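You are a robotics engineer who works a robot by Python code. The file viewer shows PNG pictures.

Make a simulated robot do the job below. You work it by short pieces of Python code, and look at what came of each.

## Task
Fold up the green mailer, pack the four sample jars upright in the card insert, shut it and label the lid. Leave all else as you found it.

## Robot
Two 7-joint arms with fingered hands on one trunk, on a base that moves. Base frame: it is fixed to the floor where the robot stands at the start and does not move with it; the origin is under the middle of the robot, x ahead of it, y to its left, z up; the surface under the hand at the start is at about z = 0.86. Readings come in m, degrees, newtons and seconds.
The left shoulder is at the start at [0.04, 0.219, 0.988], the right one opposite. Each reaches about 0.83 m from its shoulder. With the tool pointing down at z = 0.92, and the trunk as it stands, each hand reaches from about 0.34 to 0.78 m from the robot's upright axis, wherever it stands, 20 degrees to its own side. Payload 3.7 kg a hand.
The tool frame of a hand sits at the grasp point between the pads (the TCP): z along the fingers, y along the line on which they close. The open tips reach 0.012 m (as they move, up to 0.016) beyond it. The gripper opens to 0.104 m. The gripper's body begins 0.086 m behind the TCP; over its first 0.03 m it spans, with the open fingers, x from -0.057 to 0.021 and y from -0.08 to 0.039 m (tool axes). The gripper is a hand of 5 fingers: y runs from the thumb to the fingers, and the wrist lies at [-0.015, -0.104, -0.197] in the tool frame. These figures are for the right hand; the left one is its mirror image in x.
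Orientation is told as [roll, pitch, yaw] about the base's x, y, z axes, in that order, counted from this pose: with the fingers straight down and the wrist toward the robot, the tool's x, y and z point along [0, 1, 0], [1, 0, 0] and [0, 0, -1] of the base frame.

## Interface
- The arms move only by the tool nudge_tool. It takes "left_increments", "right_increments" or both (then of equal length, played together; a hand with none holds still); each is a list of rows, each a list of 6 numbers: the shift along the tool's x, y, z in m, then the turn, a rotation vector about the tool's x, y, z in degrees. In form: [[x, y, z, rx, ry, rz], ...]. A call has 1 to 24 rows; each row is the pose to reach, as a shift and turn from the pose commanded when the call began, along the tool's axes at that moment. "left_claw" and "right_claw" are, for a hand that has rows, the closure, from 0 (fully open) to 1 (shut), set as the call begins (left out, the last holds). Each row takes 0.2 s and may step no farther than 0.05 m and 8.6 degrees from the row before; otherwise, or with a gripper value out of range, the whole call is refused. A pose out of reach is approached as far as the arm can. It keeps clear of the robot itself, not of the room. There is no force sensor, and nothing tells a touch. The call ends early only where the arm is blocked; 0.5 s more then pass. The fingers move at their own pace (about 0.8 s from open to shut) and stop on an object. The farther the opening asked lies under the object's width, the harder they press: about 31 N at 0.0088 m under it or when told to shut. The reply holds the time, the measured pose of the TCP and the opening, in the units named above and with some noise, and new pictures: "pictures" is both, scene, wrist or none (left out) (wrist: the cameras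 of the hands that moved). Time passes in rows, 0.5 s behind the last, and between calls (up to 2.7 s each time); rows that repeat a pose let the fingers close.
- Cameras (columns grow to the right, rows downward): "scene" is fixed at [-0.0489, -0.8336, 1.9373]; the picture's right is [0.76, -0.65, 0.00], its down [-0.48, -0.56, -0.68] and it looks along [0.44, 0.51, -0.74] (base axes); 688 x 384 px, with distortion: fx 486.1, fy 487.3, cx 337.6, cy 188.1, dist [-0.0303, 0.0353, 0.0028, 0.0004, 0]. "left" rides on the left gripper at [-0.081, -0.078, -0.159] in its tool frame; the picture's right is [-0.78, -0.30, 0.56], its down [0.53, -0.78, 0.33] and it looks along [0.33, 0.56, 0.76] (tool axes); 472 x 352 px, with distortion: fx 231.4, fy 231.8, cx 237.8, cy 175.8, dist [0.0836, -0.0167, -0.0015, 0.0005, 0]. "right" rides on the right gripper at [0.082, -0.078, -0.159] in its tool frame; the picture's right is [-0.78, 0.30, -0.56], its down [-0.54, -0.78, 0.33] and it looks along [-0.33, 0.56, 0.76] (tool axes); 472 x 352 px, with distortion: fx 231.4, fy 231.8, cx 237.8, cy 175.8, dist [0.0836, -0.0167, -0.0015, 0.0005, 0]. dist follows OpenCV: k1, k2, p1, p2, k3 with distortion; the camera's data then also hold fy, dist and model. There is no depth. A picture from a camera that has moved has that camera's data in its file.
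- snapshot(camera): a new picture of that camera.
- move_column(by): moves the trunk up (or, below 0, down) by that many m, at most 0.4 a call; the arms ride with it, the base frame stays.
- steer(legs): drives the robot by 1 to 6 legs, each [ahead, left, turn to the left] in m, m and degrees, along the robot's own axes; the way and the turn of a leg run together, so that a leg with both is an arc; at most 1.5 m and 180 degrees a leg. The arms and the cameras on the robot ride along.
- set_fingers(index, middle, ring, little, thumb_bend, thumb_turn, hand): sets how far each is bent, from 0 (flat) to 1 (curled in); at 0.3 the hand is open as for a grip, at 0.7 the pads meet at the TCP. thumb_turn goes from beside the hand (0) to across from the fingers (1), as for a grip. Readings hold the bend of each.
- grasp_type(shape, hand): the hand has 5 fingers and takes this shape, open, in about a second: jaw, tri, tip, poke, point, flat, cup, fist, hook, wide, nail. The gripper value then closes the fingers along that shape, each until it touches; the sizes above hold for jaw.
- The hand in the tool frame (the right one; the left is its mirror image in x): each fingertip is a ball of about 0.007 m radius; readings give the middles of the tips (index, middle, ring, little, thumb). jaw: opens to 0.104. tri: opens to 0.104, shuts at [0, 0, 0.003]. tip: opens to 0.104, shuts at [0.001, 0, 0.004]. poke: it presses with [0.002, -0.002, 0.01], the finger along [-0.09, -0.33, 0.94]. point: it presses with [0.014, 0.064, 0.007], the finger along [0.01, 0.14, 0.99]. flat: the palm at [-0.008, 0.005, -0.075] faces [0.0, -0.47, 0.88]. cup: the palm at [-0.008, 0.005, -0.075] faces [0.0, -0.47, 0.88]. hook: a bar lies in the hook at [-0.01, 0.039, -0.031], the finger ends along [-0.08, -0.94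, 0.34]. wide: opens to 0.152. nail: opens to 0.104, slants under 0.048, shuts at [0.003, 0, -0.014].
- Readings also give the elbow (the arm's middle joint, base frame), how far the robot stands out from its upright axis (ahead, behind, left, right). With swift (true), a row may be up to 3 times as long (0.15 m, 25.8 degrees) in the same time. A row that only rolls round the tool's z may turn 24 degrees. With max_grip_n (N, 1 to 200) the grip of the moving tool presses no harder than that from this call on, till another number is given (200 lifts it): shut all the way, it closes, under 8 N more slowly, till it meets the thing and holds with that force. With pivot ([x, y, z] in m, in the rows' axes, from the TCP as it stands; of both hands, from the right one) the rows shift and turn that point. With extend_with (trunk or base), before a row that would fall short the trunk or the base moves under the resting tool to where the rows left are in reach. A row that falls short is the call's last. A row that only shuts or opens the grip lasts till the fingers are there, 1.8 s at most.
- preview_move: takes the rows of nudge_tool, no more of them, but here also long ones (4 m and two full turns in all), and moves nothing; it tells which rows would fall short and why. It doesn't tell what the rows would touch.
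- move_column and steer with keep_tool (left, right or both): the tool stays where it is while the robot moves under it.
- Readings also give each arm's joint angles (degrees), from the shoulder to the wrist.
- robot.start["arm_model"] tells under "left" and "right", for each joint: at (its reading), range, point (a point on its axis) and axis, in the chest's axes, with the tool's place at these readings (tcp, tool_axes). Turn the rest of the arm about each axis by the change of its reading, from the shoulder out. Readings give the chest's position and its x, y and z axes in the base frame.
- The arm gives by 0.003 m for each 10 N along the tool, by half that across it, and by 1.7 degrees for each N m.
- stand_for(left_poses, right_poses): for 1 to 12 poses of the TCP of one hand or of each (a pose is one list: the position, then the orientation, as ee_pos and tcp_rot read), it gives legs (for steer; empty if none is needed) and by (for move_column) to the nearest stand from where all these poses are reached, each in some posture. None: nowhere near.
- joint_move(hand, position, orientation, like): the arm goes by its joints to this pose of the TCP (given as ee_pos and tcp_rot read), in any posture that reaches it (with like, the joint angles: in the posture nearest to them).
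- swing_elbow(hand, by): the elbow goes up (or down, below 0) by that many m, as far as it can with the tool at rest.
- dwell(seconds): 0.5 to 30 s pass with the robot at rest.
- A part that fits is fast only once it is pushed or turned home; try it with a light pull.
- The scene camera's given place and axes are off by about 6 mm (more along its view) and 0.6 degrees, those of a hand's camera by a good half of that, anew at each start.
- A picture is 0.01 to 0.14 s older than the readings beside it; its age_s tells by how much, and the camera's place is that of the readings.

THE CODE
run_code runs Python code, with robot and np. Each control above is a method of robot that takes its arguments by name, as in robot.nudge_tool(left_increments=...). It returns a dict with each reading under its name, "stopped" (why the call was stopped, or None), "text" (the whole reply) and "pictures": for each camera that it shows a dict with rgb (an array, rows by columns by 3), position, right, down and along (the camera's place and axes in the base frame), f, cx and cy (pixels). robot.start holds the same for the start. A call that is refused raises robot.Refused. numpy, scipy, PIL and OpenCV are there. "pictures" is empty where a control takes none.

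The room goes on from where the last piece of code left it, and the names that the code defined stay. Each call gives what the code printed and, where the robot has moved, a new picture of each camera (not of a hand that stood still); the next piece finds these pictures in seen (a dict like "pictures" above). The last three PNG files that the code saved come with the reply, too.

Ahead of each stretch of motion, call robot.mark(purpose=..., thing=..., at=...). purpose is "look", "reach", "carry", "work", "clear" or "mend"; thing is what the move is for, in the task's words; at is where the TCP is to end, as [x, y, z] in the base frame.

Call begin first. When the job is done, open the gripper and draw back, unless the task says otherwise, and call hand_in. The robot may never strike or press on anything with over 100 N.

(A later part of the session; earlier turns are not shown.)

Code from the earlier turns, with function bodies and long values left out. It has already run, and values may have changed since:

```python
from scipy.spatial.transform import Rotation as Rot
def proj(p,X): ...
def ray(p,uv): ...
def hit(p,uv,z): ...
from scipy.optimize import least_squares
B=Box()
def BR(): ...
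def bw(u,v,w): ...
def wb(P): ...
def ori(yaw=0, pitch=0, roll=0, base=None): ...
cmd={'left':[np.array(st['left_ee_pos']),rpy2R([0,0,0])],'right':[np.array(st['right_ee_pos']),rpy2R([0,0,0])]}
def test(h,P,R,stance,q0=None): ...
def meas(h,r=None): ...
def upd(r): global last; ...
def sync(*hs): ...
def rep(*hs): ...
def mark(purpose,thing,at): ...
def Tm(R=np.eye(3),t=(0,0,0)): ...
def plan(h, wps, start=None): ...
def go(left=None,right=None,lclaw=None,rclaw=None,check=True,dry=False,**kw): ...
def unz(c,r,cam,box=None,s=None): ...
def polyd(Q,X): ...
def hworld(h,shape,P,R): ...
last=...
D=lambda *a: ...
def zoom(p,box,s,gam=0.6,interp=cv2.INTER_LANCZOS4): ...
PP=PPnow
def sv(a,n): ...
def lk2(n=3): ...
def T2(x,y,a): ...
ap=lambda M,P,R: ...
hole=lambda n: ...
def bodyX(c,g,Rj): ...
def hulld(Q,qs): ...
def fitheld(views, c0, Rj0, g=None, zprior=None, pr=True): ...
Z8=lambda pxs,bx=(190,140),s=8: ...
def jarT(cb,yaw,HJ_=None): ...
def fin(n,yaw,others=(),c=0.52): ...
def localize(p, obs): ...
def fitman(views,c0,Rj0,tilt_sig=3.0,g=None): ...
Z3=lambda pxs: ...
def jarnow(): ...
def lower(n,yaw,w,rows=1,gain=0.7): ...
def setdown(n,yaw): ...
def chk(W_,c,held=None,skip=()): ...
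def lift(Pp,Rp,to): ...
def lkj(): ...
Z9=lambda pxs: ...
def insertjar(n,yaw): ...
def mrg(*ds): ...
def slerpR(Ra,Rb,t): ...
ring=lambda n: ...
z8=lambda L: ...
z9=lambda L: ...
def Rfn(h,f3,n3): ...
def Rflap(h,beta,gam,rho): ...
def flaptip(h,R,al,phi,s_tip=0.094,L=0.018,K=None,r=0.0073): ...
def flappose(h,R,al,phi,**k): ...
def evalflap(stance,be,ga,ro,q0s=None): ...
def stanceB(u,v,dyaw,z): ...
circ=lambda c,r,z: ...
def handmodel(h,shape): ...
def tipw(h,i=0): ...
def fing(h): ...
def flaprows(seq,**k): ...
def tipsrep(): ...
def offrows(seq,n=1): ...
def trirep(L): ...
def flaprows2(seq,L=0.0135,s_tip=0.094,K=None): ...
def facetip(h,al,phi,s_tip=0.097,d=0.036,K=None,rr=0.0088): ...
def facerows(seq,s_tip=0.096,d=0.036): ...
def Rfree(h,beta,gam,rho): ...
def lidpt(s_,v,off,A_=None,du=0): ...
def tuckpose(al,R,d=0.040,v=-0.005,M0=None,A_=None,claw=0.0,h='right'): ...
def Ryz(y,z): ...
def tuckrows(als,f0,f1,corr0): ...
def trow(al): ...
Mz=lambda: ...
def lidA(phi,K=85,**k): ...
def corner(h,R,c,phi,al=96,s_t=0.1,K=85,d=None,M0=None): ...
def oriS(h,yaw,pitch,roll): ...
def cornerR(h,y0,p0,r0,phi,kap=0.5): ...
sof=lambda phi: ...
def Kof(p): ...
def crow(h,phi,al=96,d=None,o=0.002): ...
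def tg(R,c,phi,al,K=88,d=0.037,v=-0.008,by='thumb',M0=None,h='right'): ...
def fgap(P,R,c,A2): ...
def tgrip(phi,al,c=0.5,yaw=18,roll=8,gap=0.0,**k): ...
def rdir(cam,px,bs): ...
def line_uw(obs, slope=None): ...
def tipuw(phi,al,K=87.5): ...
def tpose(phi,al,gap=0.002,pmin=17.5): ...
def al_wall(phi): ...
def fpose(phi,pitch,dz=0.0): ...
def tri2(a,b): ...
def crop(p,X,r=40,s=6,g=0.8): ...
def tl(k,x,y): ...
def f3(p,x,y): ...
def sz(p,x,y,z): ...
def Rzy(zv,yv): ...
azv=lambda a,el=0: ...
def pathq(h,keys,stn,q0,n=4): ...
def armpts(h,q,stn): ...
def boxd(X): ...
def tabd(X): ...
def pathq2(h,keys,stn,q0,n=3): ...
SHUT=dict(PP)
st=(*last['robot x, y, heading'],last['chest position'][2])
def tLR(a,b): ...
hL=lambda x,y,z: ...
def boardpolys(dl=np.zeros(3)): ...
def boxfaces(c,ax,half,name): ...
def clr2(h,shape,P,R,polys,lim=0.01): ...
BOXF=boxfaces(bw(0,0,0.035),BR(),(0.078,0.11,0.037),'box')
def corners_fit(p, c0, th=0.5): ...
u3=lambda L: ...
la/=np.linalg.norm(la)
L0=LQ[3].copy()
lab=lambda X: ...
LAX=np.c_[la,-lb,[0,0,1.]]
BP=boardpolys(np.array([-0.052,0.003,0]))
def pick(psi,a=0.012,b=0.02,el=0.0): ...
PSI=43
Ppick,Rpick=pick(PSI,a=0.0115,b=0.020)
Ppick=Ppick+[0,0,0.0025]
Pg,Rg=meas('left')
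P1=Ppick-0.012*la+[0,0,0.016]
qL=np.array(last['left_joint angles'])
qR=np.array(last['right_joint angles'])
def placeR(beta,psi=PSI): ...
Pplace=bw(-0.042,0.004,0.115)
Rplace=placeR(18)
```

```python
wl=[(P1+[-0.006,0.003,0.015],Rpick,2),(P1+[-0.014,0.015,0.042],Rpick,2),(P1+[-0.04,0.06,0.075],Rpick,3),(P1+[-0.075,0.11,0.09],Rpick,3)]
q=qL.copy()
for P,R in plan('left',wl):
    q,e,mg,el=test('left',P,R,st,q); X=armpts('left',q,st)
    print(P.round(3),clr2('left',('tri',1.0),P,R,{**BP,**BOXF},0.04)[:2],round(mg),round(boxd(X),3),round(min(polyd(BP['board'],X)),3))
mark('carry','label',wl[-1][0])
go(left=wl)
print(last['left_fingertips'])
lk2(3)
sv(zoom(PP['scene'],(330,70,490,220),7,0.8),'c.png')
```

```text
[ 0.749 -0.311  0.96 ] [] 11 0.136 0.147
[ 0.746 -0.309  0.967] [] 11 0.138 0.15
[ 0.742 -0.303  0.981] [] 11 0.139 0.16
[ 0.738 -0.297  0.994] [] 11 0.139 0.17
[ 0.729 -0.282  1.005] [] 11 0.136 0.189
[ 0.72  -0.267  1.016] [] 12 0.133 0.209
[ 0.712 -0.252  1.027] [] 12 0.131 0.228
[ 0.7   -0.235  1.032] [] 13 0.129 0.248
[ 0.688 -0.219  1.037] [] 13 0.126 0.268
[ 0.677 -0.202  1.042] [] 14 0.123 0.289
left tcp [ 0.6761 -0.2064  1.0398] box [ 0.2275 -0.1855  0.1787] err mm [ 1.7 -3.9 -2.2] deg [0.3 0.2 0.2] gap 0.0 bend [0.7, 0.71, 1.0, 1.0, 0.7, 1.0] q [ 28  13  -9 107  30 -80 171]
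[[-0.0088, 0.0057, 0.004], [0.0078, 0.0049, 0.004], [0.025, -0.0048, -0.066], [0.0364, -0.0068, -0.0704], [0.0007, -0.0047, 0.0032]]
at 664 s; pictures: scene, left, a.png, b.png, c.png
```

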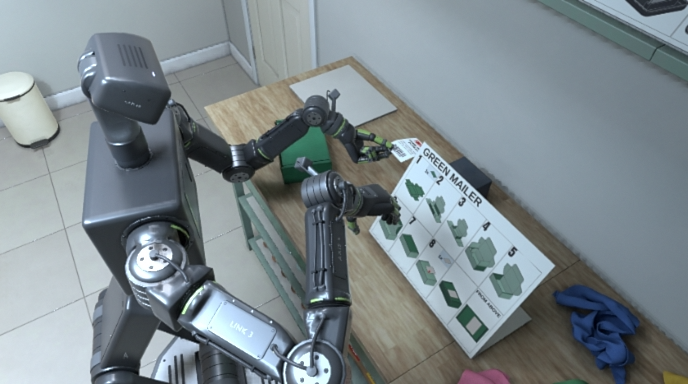

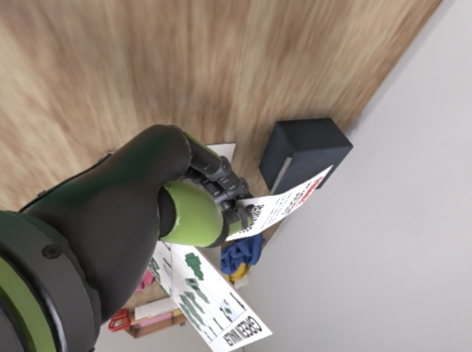

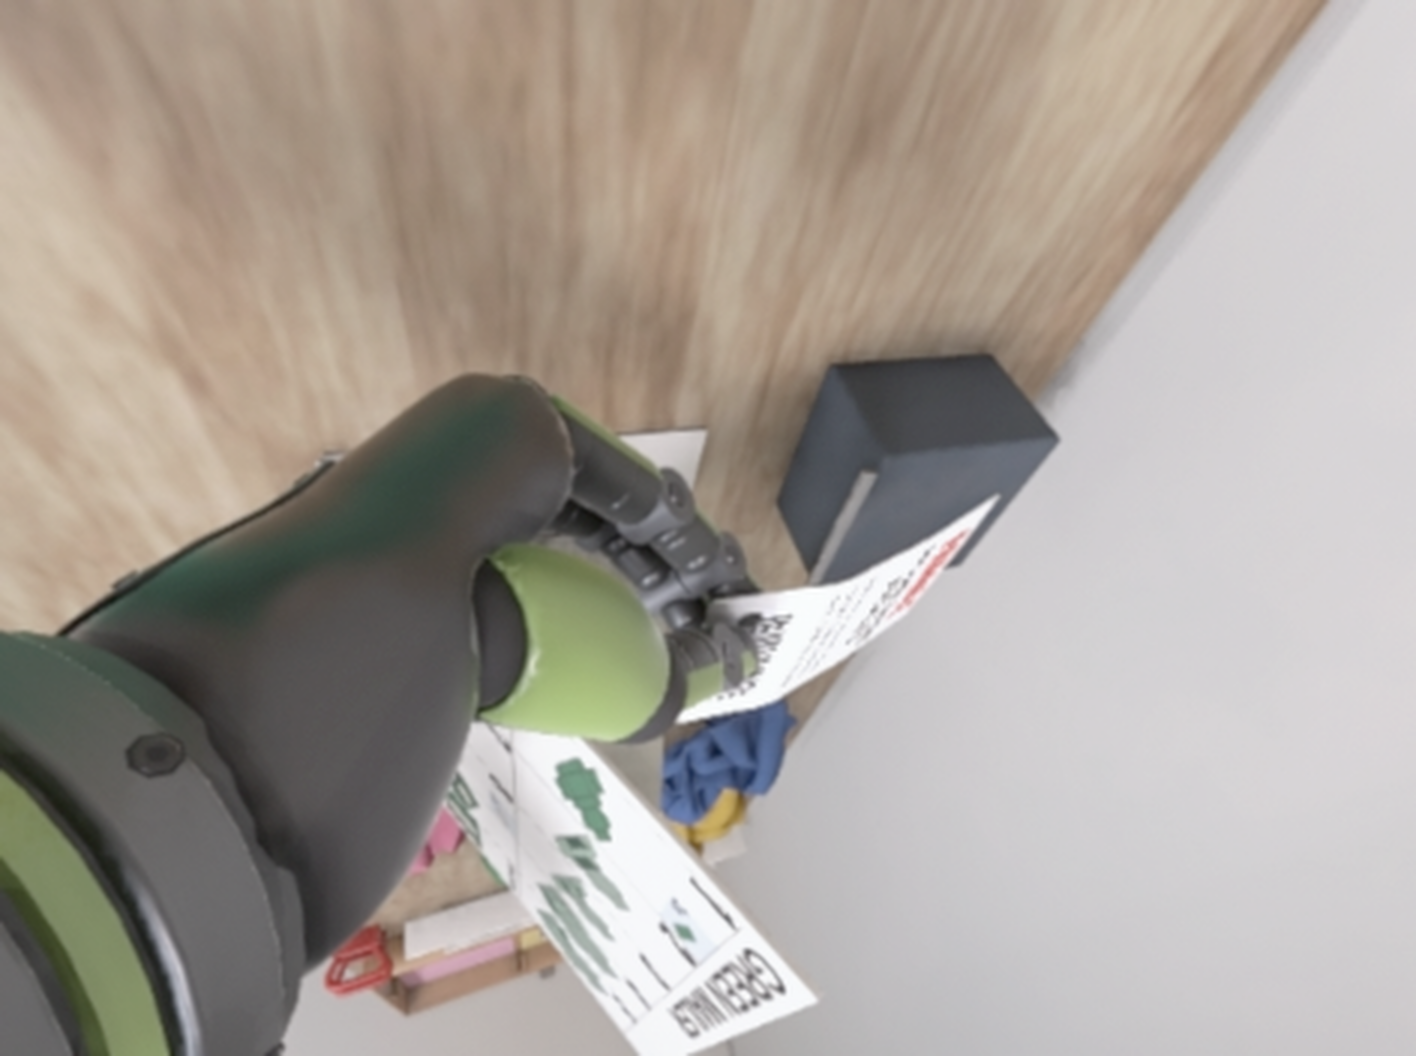

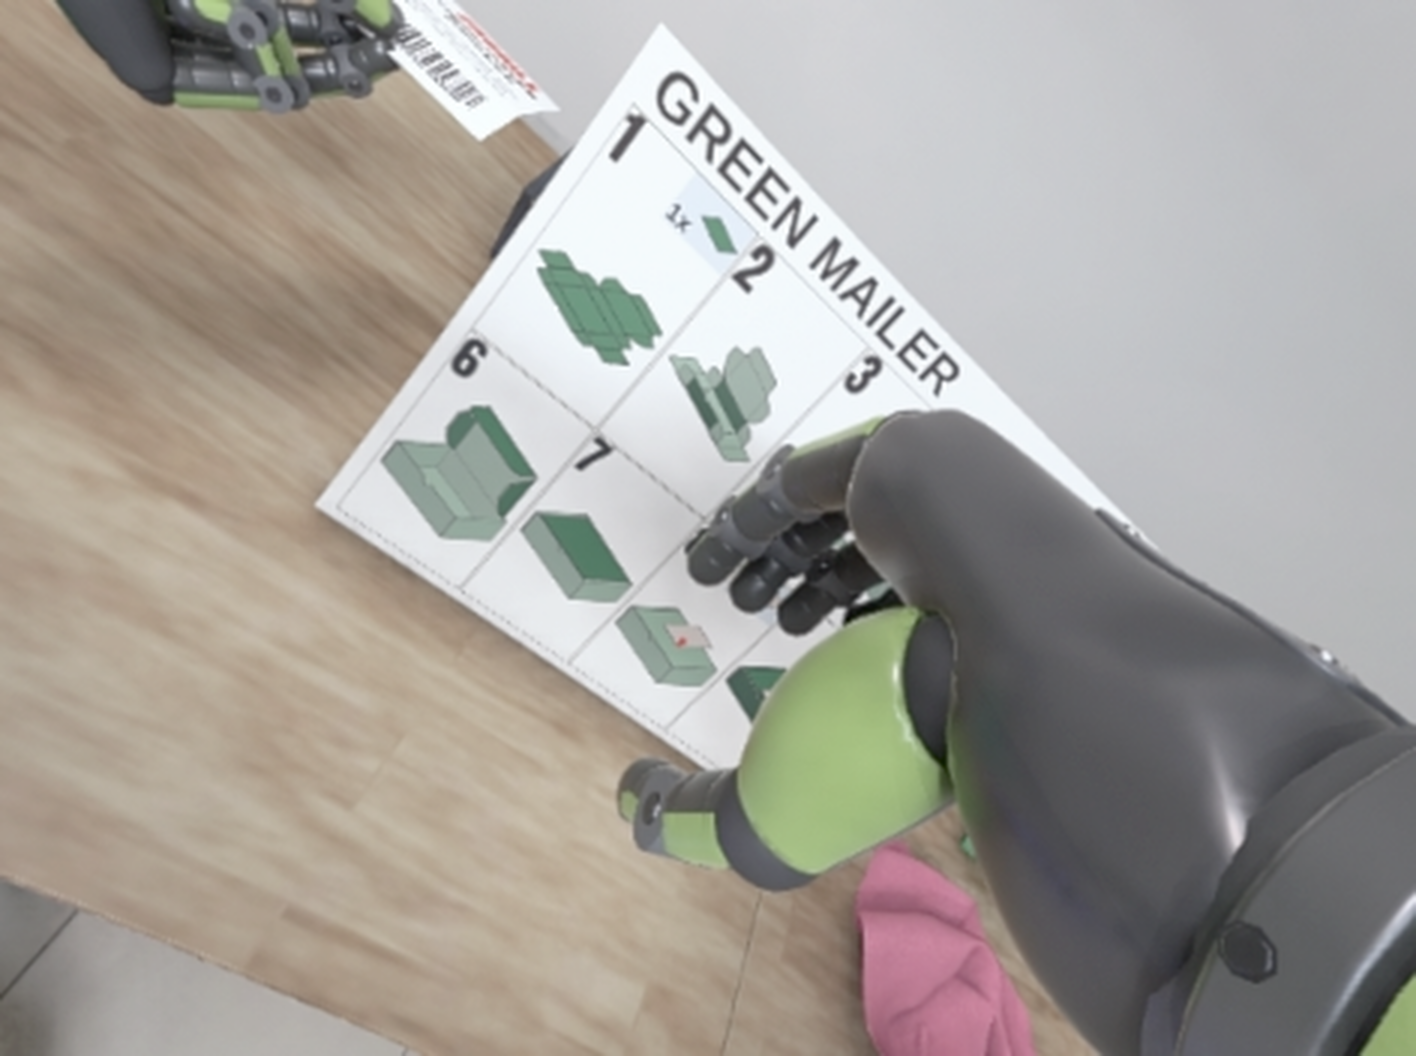

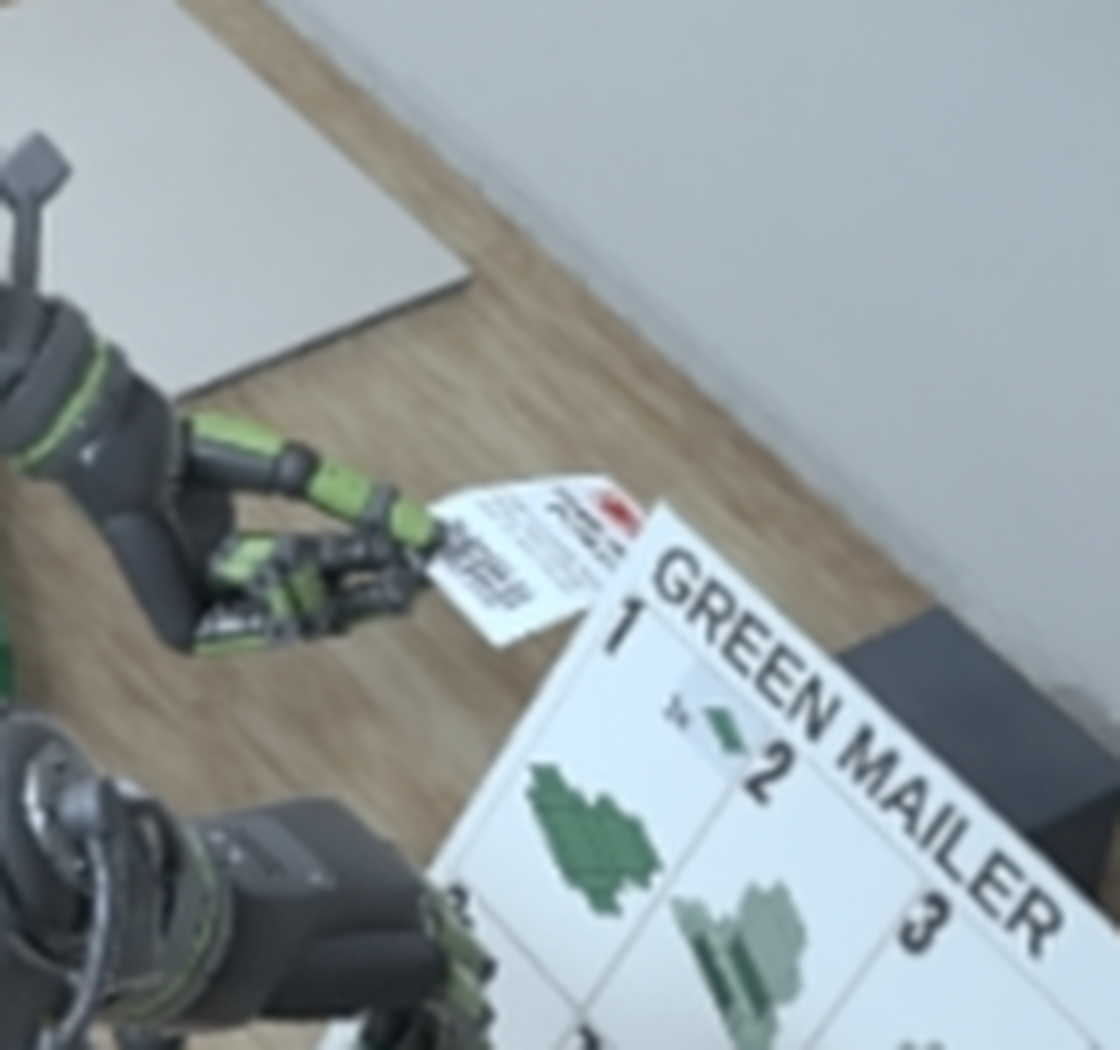

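```python
V6=dict(PP); V6pose=meas('left')
qL=np.array(last['left_joint angles']); qR=np.array(last['right_joint angles'])
ok=True
for dh in (0,6,12,18,24):
    stn=(st[0],st[1],st[2]+dh,st[3]); T=T2(*stn[:3])@np.linalg.inv(T2(*st[:3]))
    X=armpts('left',qL,stn); Y=armpts('right',qR,stn); P,R=ap(T,*cmd['left']); P2,R2=ap(T,*cmd['right'])
    c1=clr2('left',('tri',1.0),P,R,{**BP,**BOXF},0.04); c2=clr2('right',0.5,P2,R2,{**BP,**BOXF},0.05)
    print(dh,round(boxd(X),3),round(tabd(X),3),round(min(polyd(BP['board'],Y)),3),P.round(3),P2.round(3),c1[:1],c2[:1]); ok&=boxd(X)>0.07 and not c1 and not c2
if ok:
    mark('carry','label',P)
    upd(robot.steer(legs=[[0,0,24.0]])); print(last['stopped'],last['robot x, y, heading'],last['chest position'])
    sync('left','right'); st=(*last['robot x, y, heading'],last['chest position'][2]); rep('left','right')
    lk2(3)
```

```text
0 0.1 0.118 0.417 [ 0.677 -0.202  1.042] [ 0.415 -0.391  1.121] [] []
6 0.119 0.13 0.395 [ 0.686 -0.137  1.042] [ 0.445 -0.352  1.121] [] []
12 0.142 0.147 0.375 [ 0.688 -0.071  1.042] [ 0.471 -0.311  1.121] [] []
18 0.164 0.166 0.359 [ 0.683 -0.006  1.042] [ 0.492 -0.266  1.121] [] []
24 0.19 0.186 0.331 [0.671 0.059 1.042] [ 0.509 -0.22   1.121] [] []
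None [0.0604, -0.0848, -0.7] [0.0629, -0.0842, 1.228]
left tcp [0.6708 0.0568 1.0386] box [0.0806 0.0329 0.1775] err mm [0. 0. 0.] deg [0. 0. 0.] gap 0.0 bend [0.7, 0.71, 1.0, 1.0, 0.7, 1.0] q [ 28  13  -9 107  30 -80 171]
right tcp [ 0.5087 -0.2209  1.1192] box [ 0.0946 -0.2883  0.2581] err mm [0. 0. 0.] deg [0. 0. 0.] gap 0.0518 bend [0.5, 0.5, 0.5, 0.5, 0.5, 1.0] q [ 85  50 -67 126  65 -83  54]
at 666 s; pictures: scene, right, left, a.png, b.png, c.png
```

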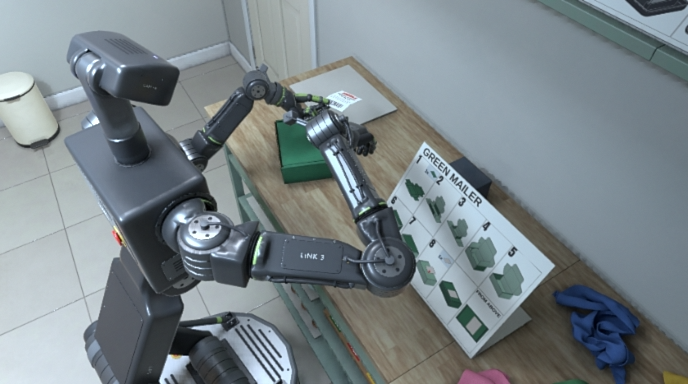

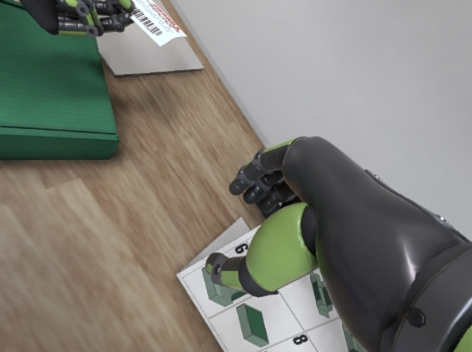

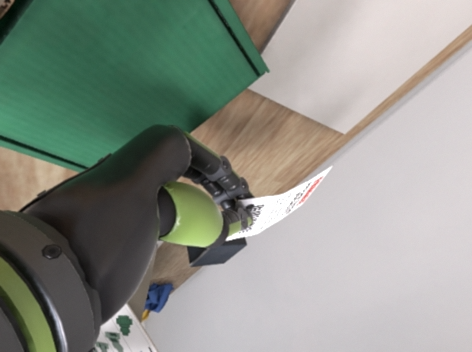

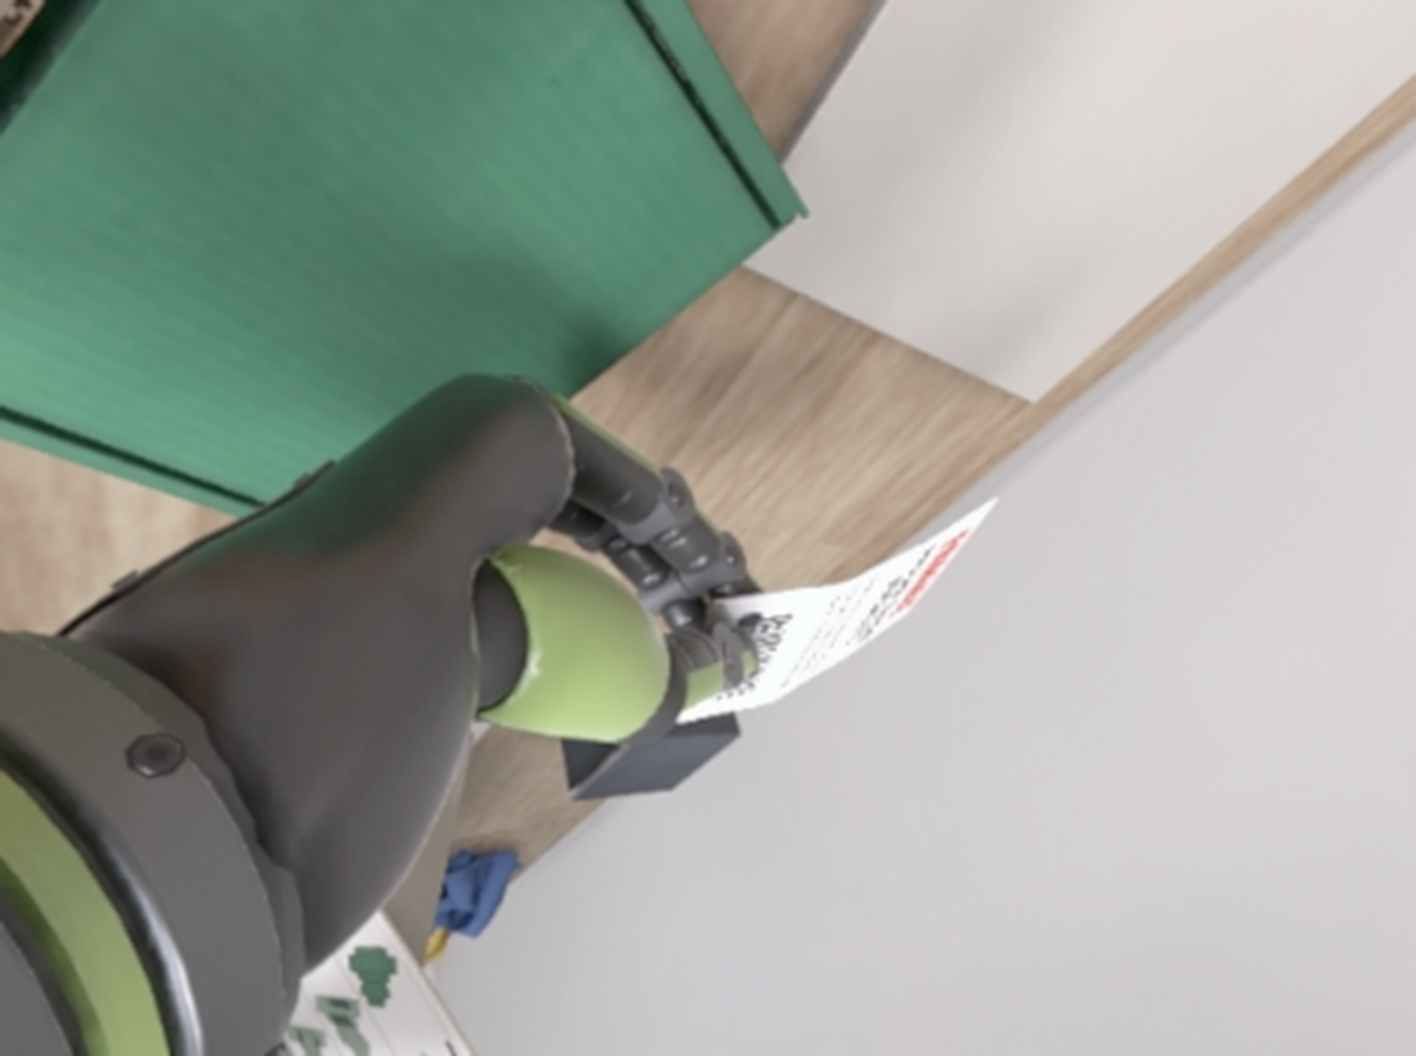

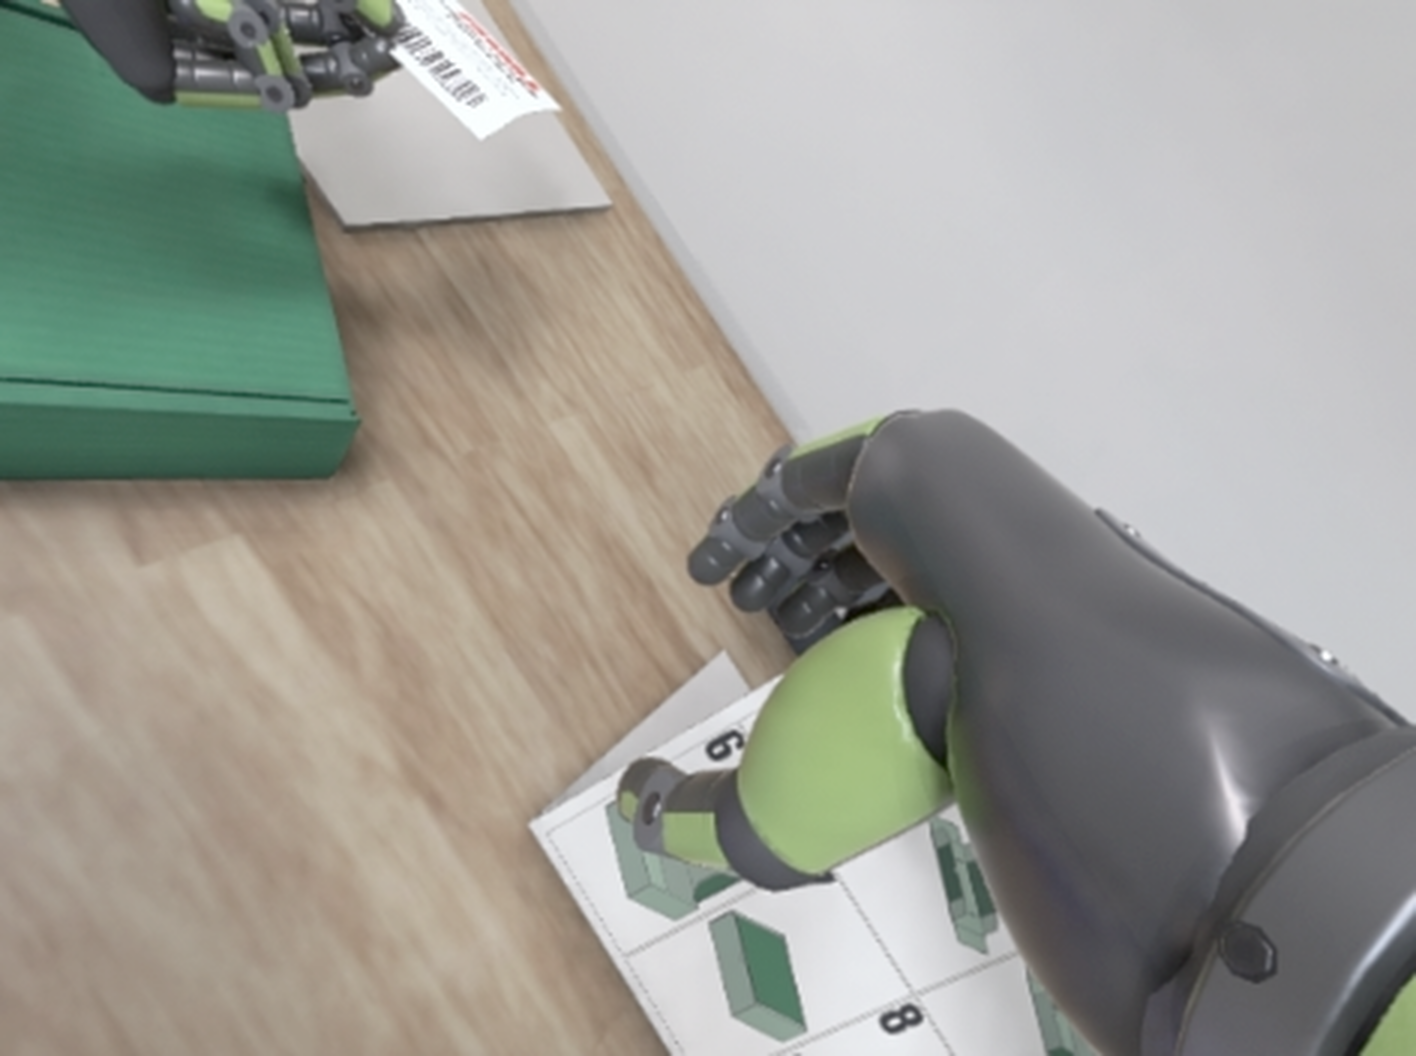

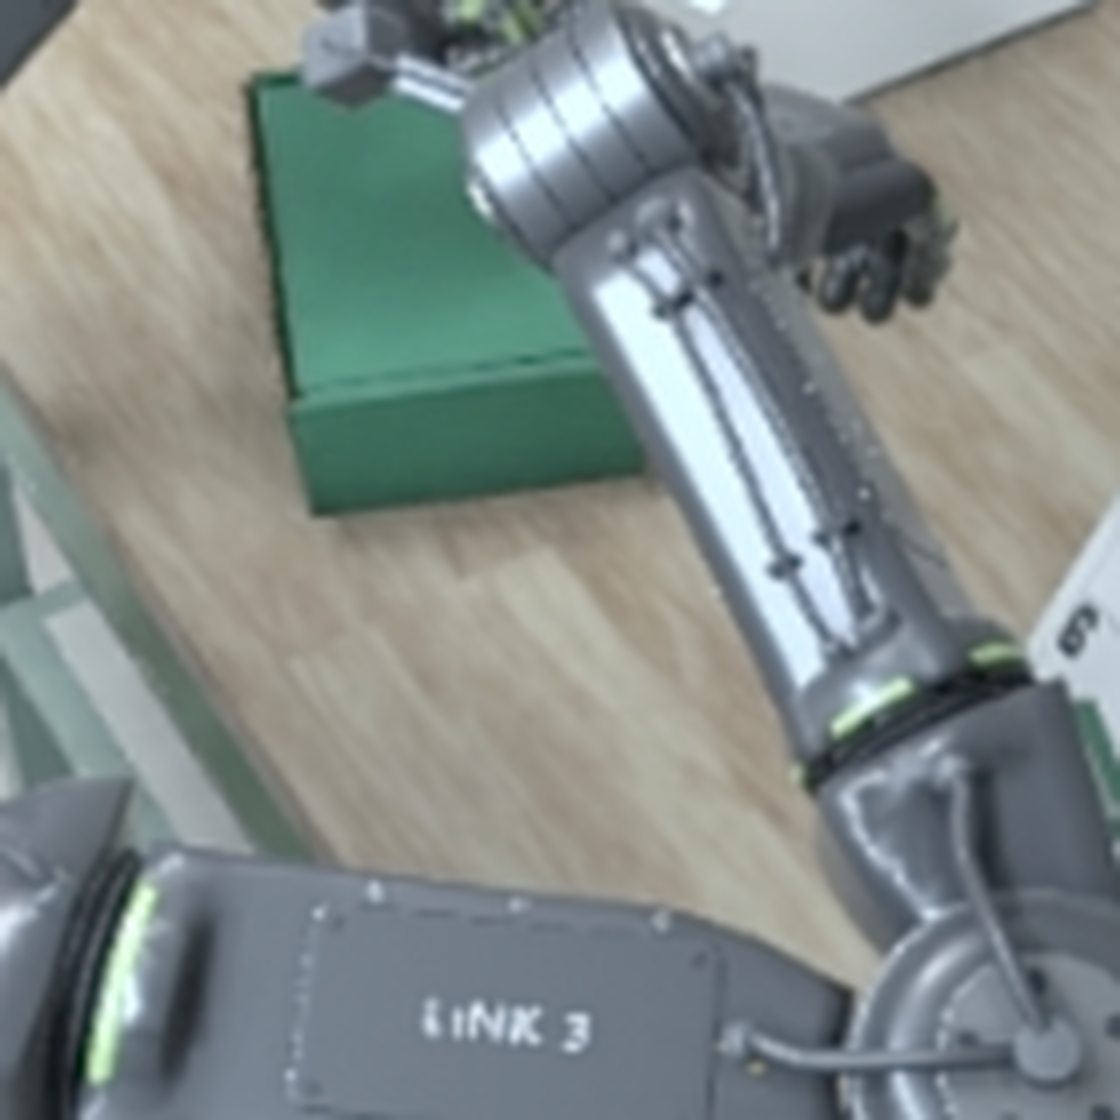

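```python
V7=dict(PP)
def hb(cam,x,y,z=0.9325,p=None): return wb(hit((p or PP)[cam],unz(x,y,cam),z))[:2].round(4)
print('L lid left',[hb('left',*q) for q in ((627,0),(700,112),(779,228))])
print('L lid back',[hb('left',*q) for q in ((779,229),(700,295),(575,393))])
print('L lid right',[hb('left',*q) for q in ((0,406),(130,453),(265,501))])
print('L lid front',[hb('left',*q) for q in ((0,135),(100,0))],'outer corner',hb('left',806,213))
print('R lid right',[hb('right',*q) for q in ((0,378),(180,389),(349,400))])
print('R lid back',[hb('right',*q) for q in ((288,112),(320,260),(350,400))],'outer',hb('right',358,420),'bottom',hb('right',333,478,0.86))
print('before drive: R',[hb('right',*q,p=SHUT) for q in ((208,181),(486,118),(753,437),(596,597))],'L',[hb('left',*q,p=SHUT) for q in ((922,660),(1250,722),(1000,1000))])
sv(zoom(PP['left'],(215,150,345,250),10,1.5),'a.png')
sv(zoom(PP['right'],(115,0,200,55),14,2.0),'b.png')
sv(zoom(PP['scene'],(310,75,375,125),18,1.5),'c.png')
```

```text
L lid left [array([-0.0102,  0.1023]), array([0.0202, 0.1034]), array([0.0647, 0.1055])]
L lid back [array([0.065 , 0.1054]), array([0.0665, 0.0733]), array([0.0676, 0.017 ])]
L lid right [array([-0.0392, -0.0907]), array([-0.0111, -0.09  ]), array([ 0.0266, -0.0886])]
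L lid front [array([-0.0689, -0.0179]), array([-0.0699,  0.0198])] outer corner [0.0666 0.1147]
R lid right [array([-0.045, -0.1  ]), array([ 0.0071, -0.0979]), array([ 0.0724, -0.0958])]
R lid back [array([0.0696, 0.0882]), array([ 0.0711, -0.0107]), array([ 0.0729, -0.0957])] outer [ 0.0749 -0.1071] bottom [ 0.0782 -0.1036]
before drive: R [array([-0.0712,  0.094 ]), array([0.0675, 0.1031]), array([ 0.0729, -0.0949]), array([-0.0672, -0.0984])] L [array([0.0644, 0.1041]), array([ 0.0721, -0.0944]), array([-0.0714,  0.1015])]
at 666 s; pictures: a.png, b.png, c.png
```

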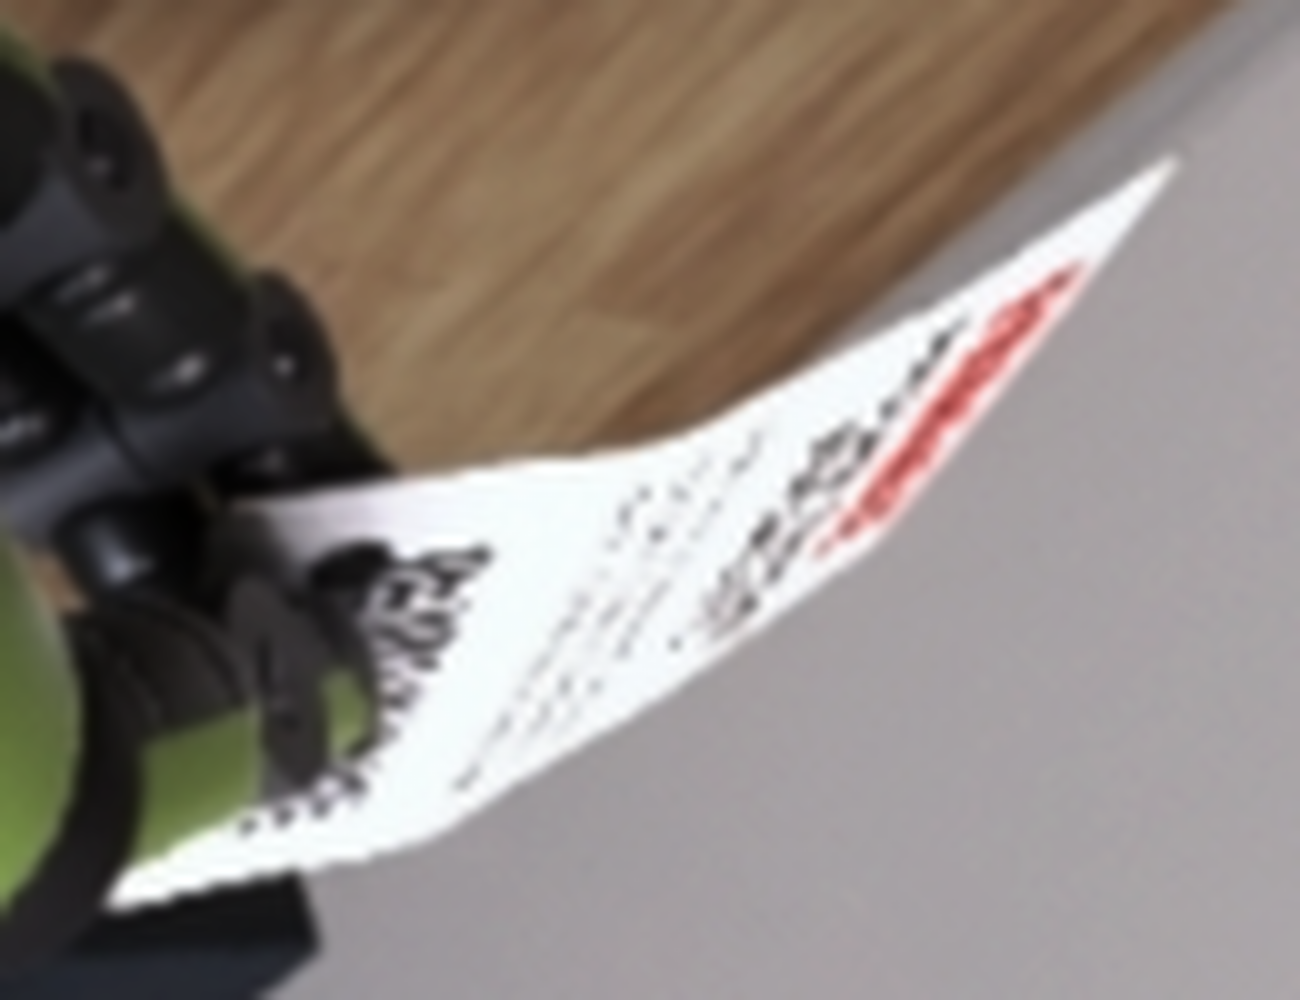

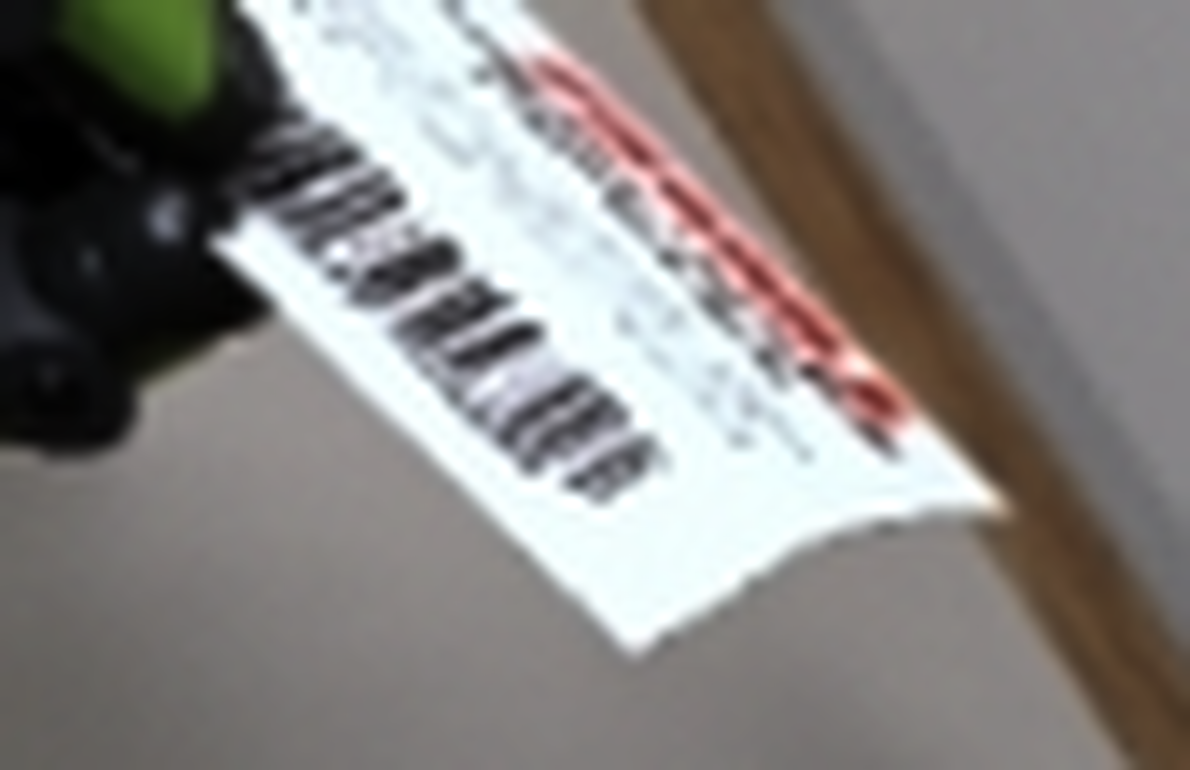

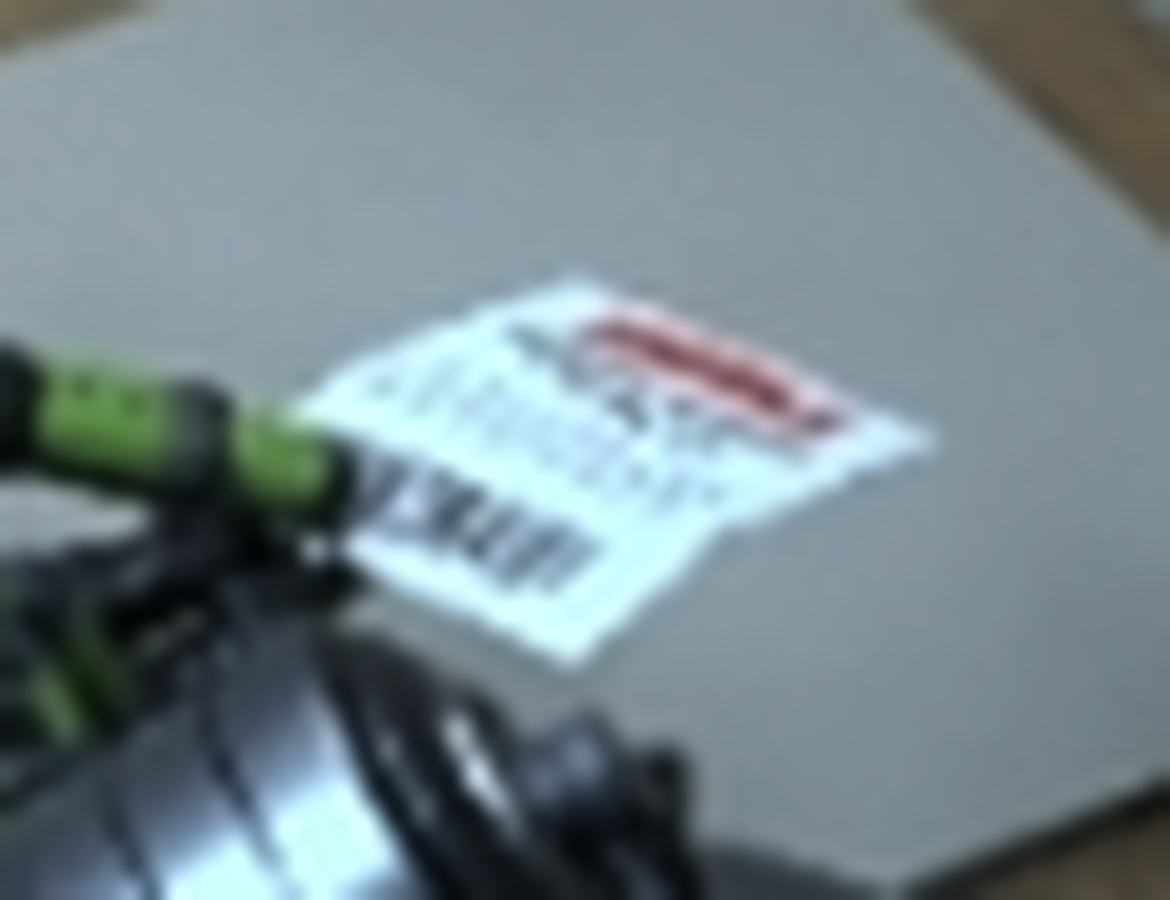

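```python
def fitlid(obs,p=None,z0=None,x0=None):
    p=p or PP
    def rs(x):
        Rm=Rot.from_euler('z',x[2],degrees=True).as_matrix(); c=np.array([x[0],x[1],x[3]]); o=[]
        for cam,edge,pxs in obs:
            a,b={'L':((-1,1),(1,1)),'R':((-1,-1),(1,-1)),'K':((1,-1),(1,1)),'F':((-1,-1),(-1,1))}[edge]
            a3,b3=[c+Rm@np.array([q[0]*0.0702,q[1]*0.098,0]) for q in (a,b)]
            cc=np.array(p[cam]['position']); n=np.cross(a3-cc,b3-cc); n/=np.linalg.norm(n)
            for px in pxs:
                r_=ray(p[cam],unz(*px,cam)); o.append(n@r_/np.linalg.norm(r_)*p[cam]['f'])
        if z0 is not None: o.append((x[3]-z0)*300)
        return np.array(o)
    s_=least_squares(rs,x0 or [B.c[0],B.c[1],B.yaw,0.931],x_scale=[.001,.001,.3,.001]); print(s_.x.round(4),s_.fun.round(1)); return s_.x
oL=[('left','L',((627,0),(700,112),(779,228))),('left','K',((779,229),(700,295),(575,393))),('left','R',((0,406),(130,453),(265,501))),('left','F',((0,135),(100,0)))]
oR=[('right','R',((0,378),(180,389),(349,400))),('right','K',((288,112),(320,260),(350,400)))]
xl=fitlid(oL); xb=fitlid(oL+oR)
LW,LLn=0.0768,0.1172
def labpts(x,M):
    # x: tx,ty,tz,rx,ry,rz (label frame a,-b,up relative to nominal), h1,h2, th1,th2
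    Ml=M@Tm(Rot.from_rotvec(x[3:6],degrees=True).as_matrix(),x[:3])
    prof=[np.array([0,0.]),np.array([x[6],0.])]; t=np.radians(x[8]); prof.append(prof[-1]+(x[7]-x[6])*np.array([np.cos(t),-np.sin(t)])); t+=np.radians(x[9]); prof.append(prof[-1]+(LLn-x[7])*np.array([np.cos(t),-np.sin(t)]))
    return {(i,s):(Ml@np.array([q[0],-LW*s,q[1],1]))[:3] for i,q in enumerate(prof) for s in (0,1)}
MLT=np.linalg.inv(Tm(Rg,Pg))@Tm(LAX,L0+[0,0,0.001])
Pm,Rm_=meas('left'); Mnow=Tm(Rm_,Pm)@MLT
zl=lambda x,y:('left',unz(x,y,'left',(215,150),10)); zr=lambda x,y:('right',unz(x,y,'right',(115,0),14))
ob=[((0,0),zl(222,502),0.3),((1,0),zl(660,445),0.5),((3,0),zl(1183,152),1),((3,1),zl(885,535),0.7),((1,1),zl(420,845),0.5),((0,1),zl(100,915),1),((0,1),zr(635,657),0.7),((3,1),zr(1012,515),0.7)]
def rs(x):
    Q=labpts(x,Mnow); return np.r_[np.concatenate([(np.ravel(proj(PP[c],Q[k]))-px)*w for k,(c,px),w in ob]),x[:3]*300,(x[7]-(LLn+x[6])/2)*1000,(x[9]-x[8]/4)*0.2]
s_=least_squares(rs,[0]*6+[0.04,0.078,18,5],x_scale=[.001]*3+[1]*3+[.001]*2+[1,1]); xLab=s_.x; print(xLab.round(4),s_.fun.round(1))
Q=labpts(xLab,Mnow)
for k,v in Q.items(): print(k,v.round(4),(np.linalg.inv(Mnow)@np.r_[v,1])[:3].round(4))
print([((np.ravel(proj(PP['scene'],Q[k]))-[310,75]+0.5)*18).round() for k in ((3,0),(3,1),(0,1))])
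```

```text
[  0.5886   0.0762 -30.8302   0.9289] [ 0.3  0.2 -0.5  0.1  0.4 -0.3 -0.1  0.  -0.  -0.2  0.1]
[  0.5887   0.0756 -30.9619   0.928 ] [-0.2 -0.3 -1.   0.1  0.5 -0.1  0.2  0.3  0.2 -0.4 -0.3  1.   0.7  0.7  0.9  0.2 -0.2]
[ 0.0036 -0.0008 -0.0012 -0.4633 -1.6461 -0.8298  0.0392  0.0782 18.751   5.5145] [ 0.   0.4 -0.   0.6  1.1 -1.6 -0.3  0.5  0.4  0.3 -1.7  0.2  0.7 -0.   1.2  0.4  1.1 -0.3 -0.4  0.   0.2]
(0, 0) [0.6624 0.0714 1.0372] [ 0.0036 -0.0008 -0.0012]
(0, 1) [ 0.6803 -0.0032  1.0378] [ 0.0025 -0.0776 -0.0006]
(1, 0) [0.7004 0.0806 1.0383] [ 0.0428 -0.0014 -0.0001]
(1, 1) [0.7184 0.0059 1.0389] [ 0.0416 -0.0782  0.0005]
(2, 0) [0.7367 0.0892 1.0268] [ 0.08   -0.002  -0.0115]
(2, 1) [0.7546 0.0145 1.0274] [ 0.0789 -0.0788 -0.0109]
(3, 0) [0.7717 0.0975 1.0117] [ 0.116  -0.0027 -0.0265]
(3, 1) [0.7897 0.0228 1.0123] [ 0.1149 -0.0795 -0.0259]
[array([600., 302.]), array([970., 459.]), array([585., 682.])]
at 666 s; pictures: none, as the robot has not moved
```

```python
B.c=np.array([0.5886,0.076,B.c[2]]); B.yaw=-30.9; ZL=0.9312; WL=ZL-B.c[2]
BOXF=boxfaces(bw(0,0,0.034),BR(),(0.076,0.11,0.0365),'box')
MLT2=MLT@Tm(Rot.from_rotvec(xLab[3:6],degrees=True).as_matrix(),xLab[:3])   # label's near-left corner in the tool frame
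SG=LLn/3; KH=0.225
from scipy.optimize import minimize
def chain(beta,h0):
    # near edge at height h0 above the lid, first segment sloping beta; returns slopes, heights, reach
    b=np.radians(beta)
    def geo(t):
        sl=np.array([b,b+t[0],b+t[0]+t[1]]); return sl,h0-np.cumsum(SG*np.sin(sl)),np.cumsum(SG*np.cos(sl))
    def E(t):
        sl,h,x=geo(t); return 0.5*KH*(t@t)+(h[0]+h[1])/2+(h[1]+h[2])/2
    r=minimize(E,[0,0],constraints=[{'type':'ineq','fun':lambda t:geo(t)[1][1:]*10}],method='SLSQP',options={'ftol':1e-12})
    sl,h,x=geo(r.x); return np.degrees(sl),h,x
def layp(beta,h0,du=0,dv=0,dyaw=0):
    sl,h,x=chain(beta,h0)
    Rl=BR()@Rot.from_euler('z',dyaw,degrees=True).as_matrix()@Rot.from_euler('y',beta,degrees=True).as_matrix()
    far=bw(LLn/2+du,-0.019+dv,WL); Rz_=BR()@Rot.from_euler('z',dyaw,degrees=True).as_matrix()
    o=far+Rz_@np.array([-x[2],LW/2,h0]); M=Tm(Rl,o)@np.linalg.inv(MLT2)
    return M[:3,3],M[:3,:3],sl,h
def low(h,shape,P,R):
    return min((float((v[:,2]-v[:,3]).min()-ZL),k) for k,v in hworld(h,shape,P,R).items())
qL=np.array(last['left_joint angles']); q=qL.copy()
for f in (0.25,0.5,0.75): 
    P,R,_,_=layp(15,0.066); q,e,mg,el=test('left',cmd['left'][0]+(P-cmd['left'][0])*f,slerpR(cmd['left'][1],R,f),st,q)
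for beta,h0 in [(15,0.066),(15,0.054),(20,0.046),(25,0.040),(30,0.035),(33,0.033),(36,0.033),(40,0.035)]:
    P,R,sl,h=layp(beta,h0); q,e,mg,el=test('left',P,R,st,q)
    print(beta,h0,sl.round(1),h.round(4),wb(P).round(4),[(round(a*1000,1),b) for a,b in (low('left',('tri',1.0),P,R),low('left',('tri',0.85),P,R))],round(mg),q.round())
hm=handmodel('right',0.7); t3=np.array([hm[k][-1,:3] for k in ('index','middle','thumb')]); n3=np.cross(t3[1]-t3[0],t3[2]-t3[0]); n3/=np.linalg.norm(n3)*np.sign(n3[2]); print(t3,n3,hm['ring'][-1])
```

```text
Traceback (most recent call last):
  File "code41", line 17, in handmodel
    S['thumb']=chain([(0.004,-0.022,-0.095),L((0.003,-0.031,-0.07),(0.003,-0.023,-0.068)),L((0.001,-0.046,-0.046),(0.001,-0.026,-0.044)),L((0,-0.057,-0.014),(0,-0.015,-0.012)),L((0,-0.06,0.004),(0,-0.007,0.006))],[0.016,0.017,0.011,0.009,0.0072])
               ~~~~~^^^^^^^^^^^^^^^^^^^^^^^^^^^^^^^^^^^^^^^^^^^^^^^^^^^^^^^^^^^^^^^^^^^^^^^^^^^^^^^^^^^^^^^^^^^^^^^^^^^^^^^^^^^^^^^^^^^^^^^^^^^^^^^^^^^^^^^^^^^^^^^^^^^^^^^^^^^^^^^^^^^^^^^^^^^^^^^^^^^^^^^^^^^^^^^^^^^^^^^^^^^^^^^^^^^^^^^^^^^^^^^^^^
  File "code620", line 14, in chain
    r=minimize(E,[0,0],constraints=[{'type':'ineq','fun':lambda t:geo(t)[1][1:]*10}],method='SLSQP',options={'ftol':1e-12})
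  File "code620", line 14, in <lambda>
    r=minimize(E,[0,0],constraints=[{'type':'ineq','fun':lambda t:geo(t)[1][1:]*10}],method='SLSQP',options={'ftol':1e-12})
                                                                  ~~~^^^
  File "code620", line 11, in geo
    sl=np.array([b,b+t[0],b+t[0]+t[1]]); return sl,h0-np.cumsum(SG*np.sin(sl)),np.cumsum(SG*np.cos(sl))
                                                   ~~^~~~~~~~~~~~~~~~~~~~~~~~~
ValueError: operands could not be broadcast together with shapes (5,) (45,)
at 666 s; pictures: none, as the robot has not moved
```

```python
lchain=chain
def chain(pts,rs,n=4):
    o=[]
    for i in range(len(pts)-1):
        for t in np.linspace(0,1,n,endpoint=(i==len(pts)-2)): o.append(np.r_[np.array(pts[i])*(1-t)+np.array(pts[i+1])*t,rs[i]*(1-t)+rs[i+1]*t])
    return o
def layp(beta,h0,du=0,dv=0,dyaw=0):
    sl,h,x=lchain(beta,h0)
    Rz_=BR()@Rot.from_euler('z',dyaw,degrees=True).as_matrix(); Rl=Rz_@Rot.from_euler('y',beta,degrees=True).as_matrix()
    far=bw(LLn/2+du,-0.019+dv,WL)
    o=far+Rz_@np.array([-x[2],LW/2,h0]); M=Tm(Rl,o)@np.linalg.inv(MLT2)
    return M[:3,3],M[:3,:3],sl,h
def lowz(h,shape,P,R):
    return min((float((v[:,2]-v[:,3]).min()-ZL),k) for k,v in hworld(h,shape,P,R).items())
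qL=np.array(last['left_joint angles']); q=qL.copy()
for f in (0.25,0.5,0.75): 
    P,R,_,_=layp(15,0.066); q,e,mg,el=test('left',cmd['left'][0]+(P-cmd['left'][0])*f,slerpR(cmd['left'][1],R,f),st,q)
for beta,h0 in [(15,0.066),(15,0.054),(20,0.046),(25,0.040),(30,0.035),(33,0.033),(36,0.033),(40,0.035)]:
    P,R,sl,h=layp(beta,h0); q,e,mg,el=test('left',P,R,st,q)
    print(beta,h0,sl.round(1),h.round(4),wb(P).round(4),[(round(a*1000,1),b) for a,b in (lowz('left',('tri',1.0),P,R),lowz('left',('tri',0.85),P,R))],round(mg),q.round())
hm=handmodel('right',0.7); t3=np.array([hm[k][-1,:3] for k in ('index','middle','thumb')]); n3=np.cross(t3[1]-t3[0],t3[2]-t3[0]); n3/=np.linalg.norm(n3)*np.sign(n3[2]); print(t3,n3,hm['ring'][-1])
```

```text
15 0.066 [15.  31.7 35.8] [0.0559 0.0353 0.0125] [-0.0391  0.0032  0.1359] [(32.5, 'index'), (29.6, 'index')] 33 [ 44.  54. -41.  95. 100. -77. 139.]
15 0.054 [15.  31.7 35.8] [0.0439 0.0233 0.0005] [-0.0391  0.0032  0.1239] [(20.5, 'index'), (17.6, 'index')] 35 [ 49.  57. -50.  94. 104. -71. 137.]
20 0.046 [20.  25.6 23.8] [0.0326 0.0158 0.    ] [-0.0442  0.0032  0.1155] [(14.4, 'index'), (11.7, 'index')] 33 [ 56.  58. -60.  93. 107. -72. 139.]
25 0.04 [25.  20.9 14.1] [0.0235 0.0095 0.    ] [-0.0463  0.0032  0.1091] [(10.4, 'index'), (7.9, 'index')] 31 [ 62.  57. -68.  91. 109. -73. 141.]
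30 0.035 [30.  17.2  5.8] [ 0.0155  0.0039 -0.    ] [-0.0467  0.0032  0.1037] [(7.7, 'index'), (5.3, 'index')] 29 [ 68.  56. -75.  88. 111. -76. 143.]
33 0.033 [33.  15.6  1.8] [ 0.0117  0.0012 -0.    ] [-0.0462  0.0032  0.1014] [(7.1, 'index'), (4.8, 'index')] 28 [ 71.  54. -79.  86. 112. -77. 144.]
36 0.033 [36.  14.9  0. ] [ 0.01  0.   -0.  ] [-0.0453  0.0032  0.1012] [(8.5, 'index'), (6.3, 'index')] 27 [ 74.  53. -82.  84. 113. -79. 145.]
40 0.035 [40.  14.7 -0. ] [0.0099 0.     0.    ] [-0.0438  0.0032  0.1029] [(12.5, 'index'), (9.2, 'index')] 25 [ 77.  51. -86.  81. 115. -82. 147.]
[[ 0.006   0.0219  0.0064]
 [-0.011   0.0219  0.0069]
 [ 0.     -0.0229  0.0054]] [ 0.02938893 -0.02624011  0.99922357] [-0.028   0.0219  0.0034  0.0072]
at 666 s; pictures: none, as the robot has not moved
```

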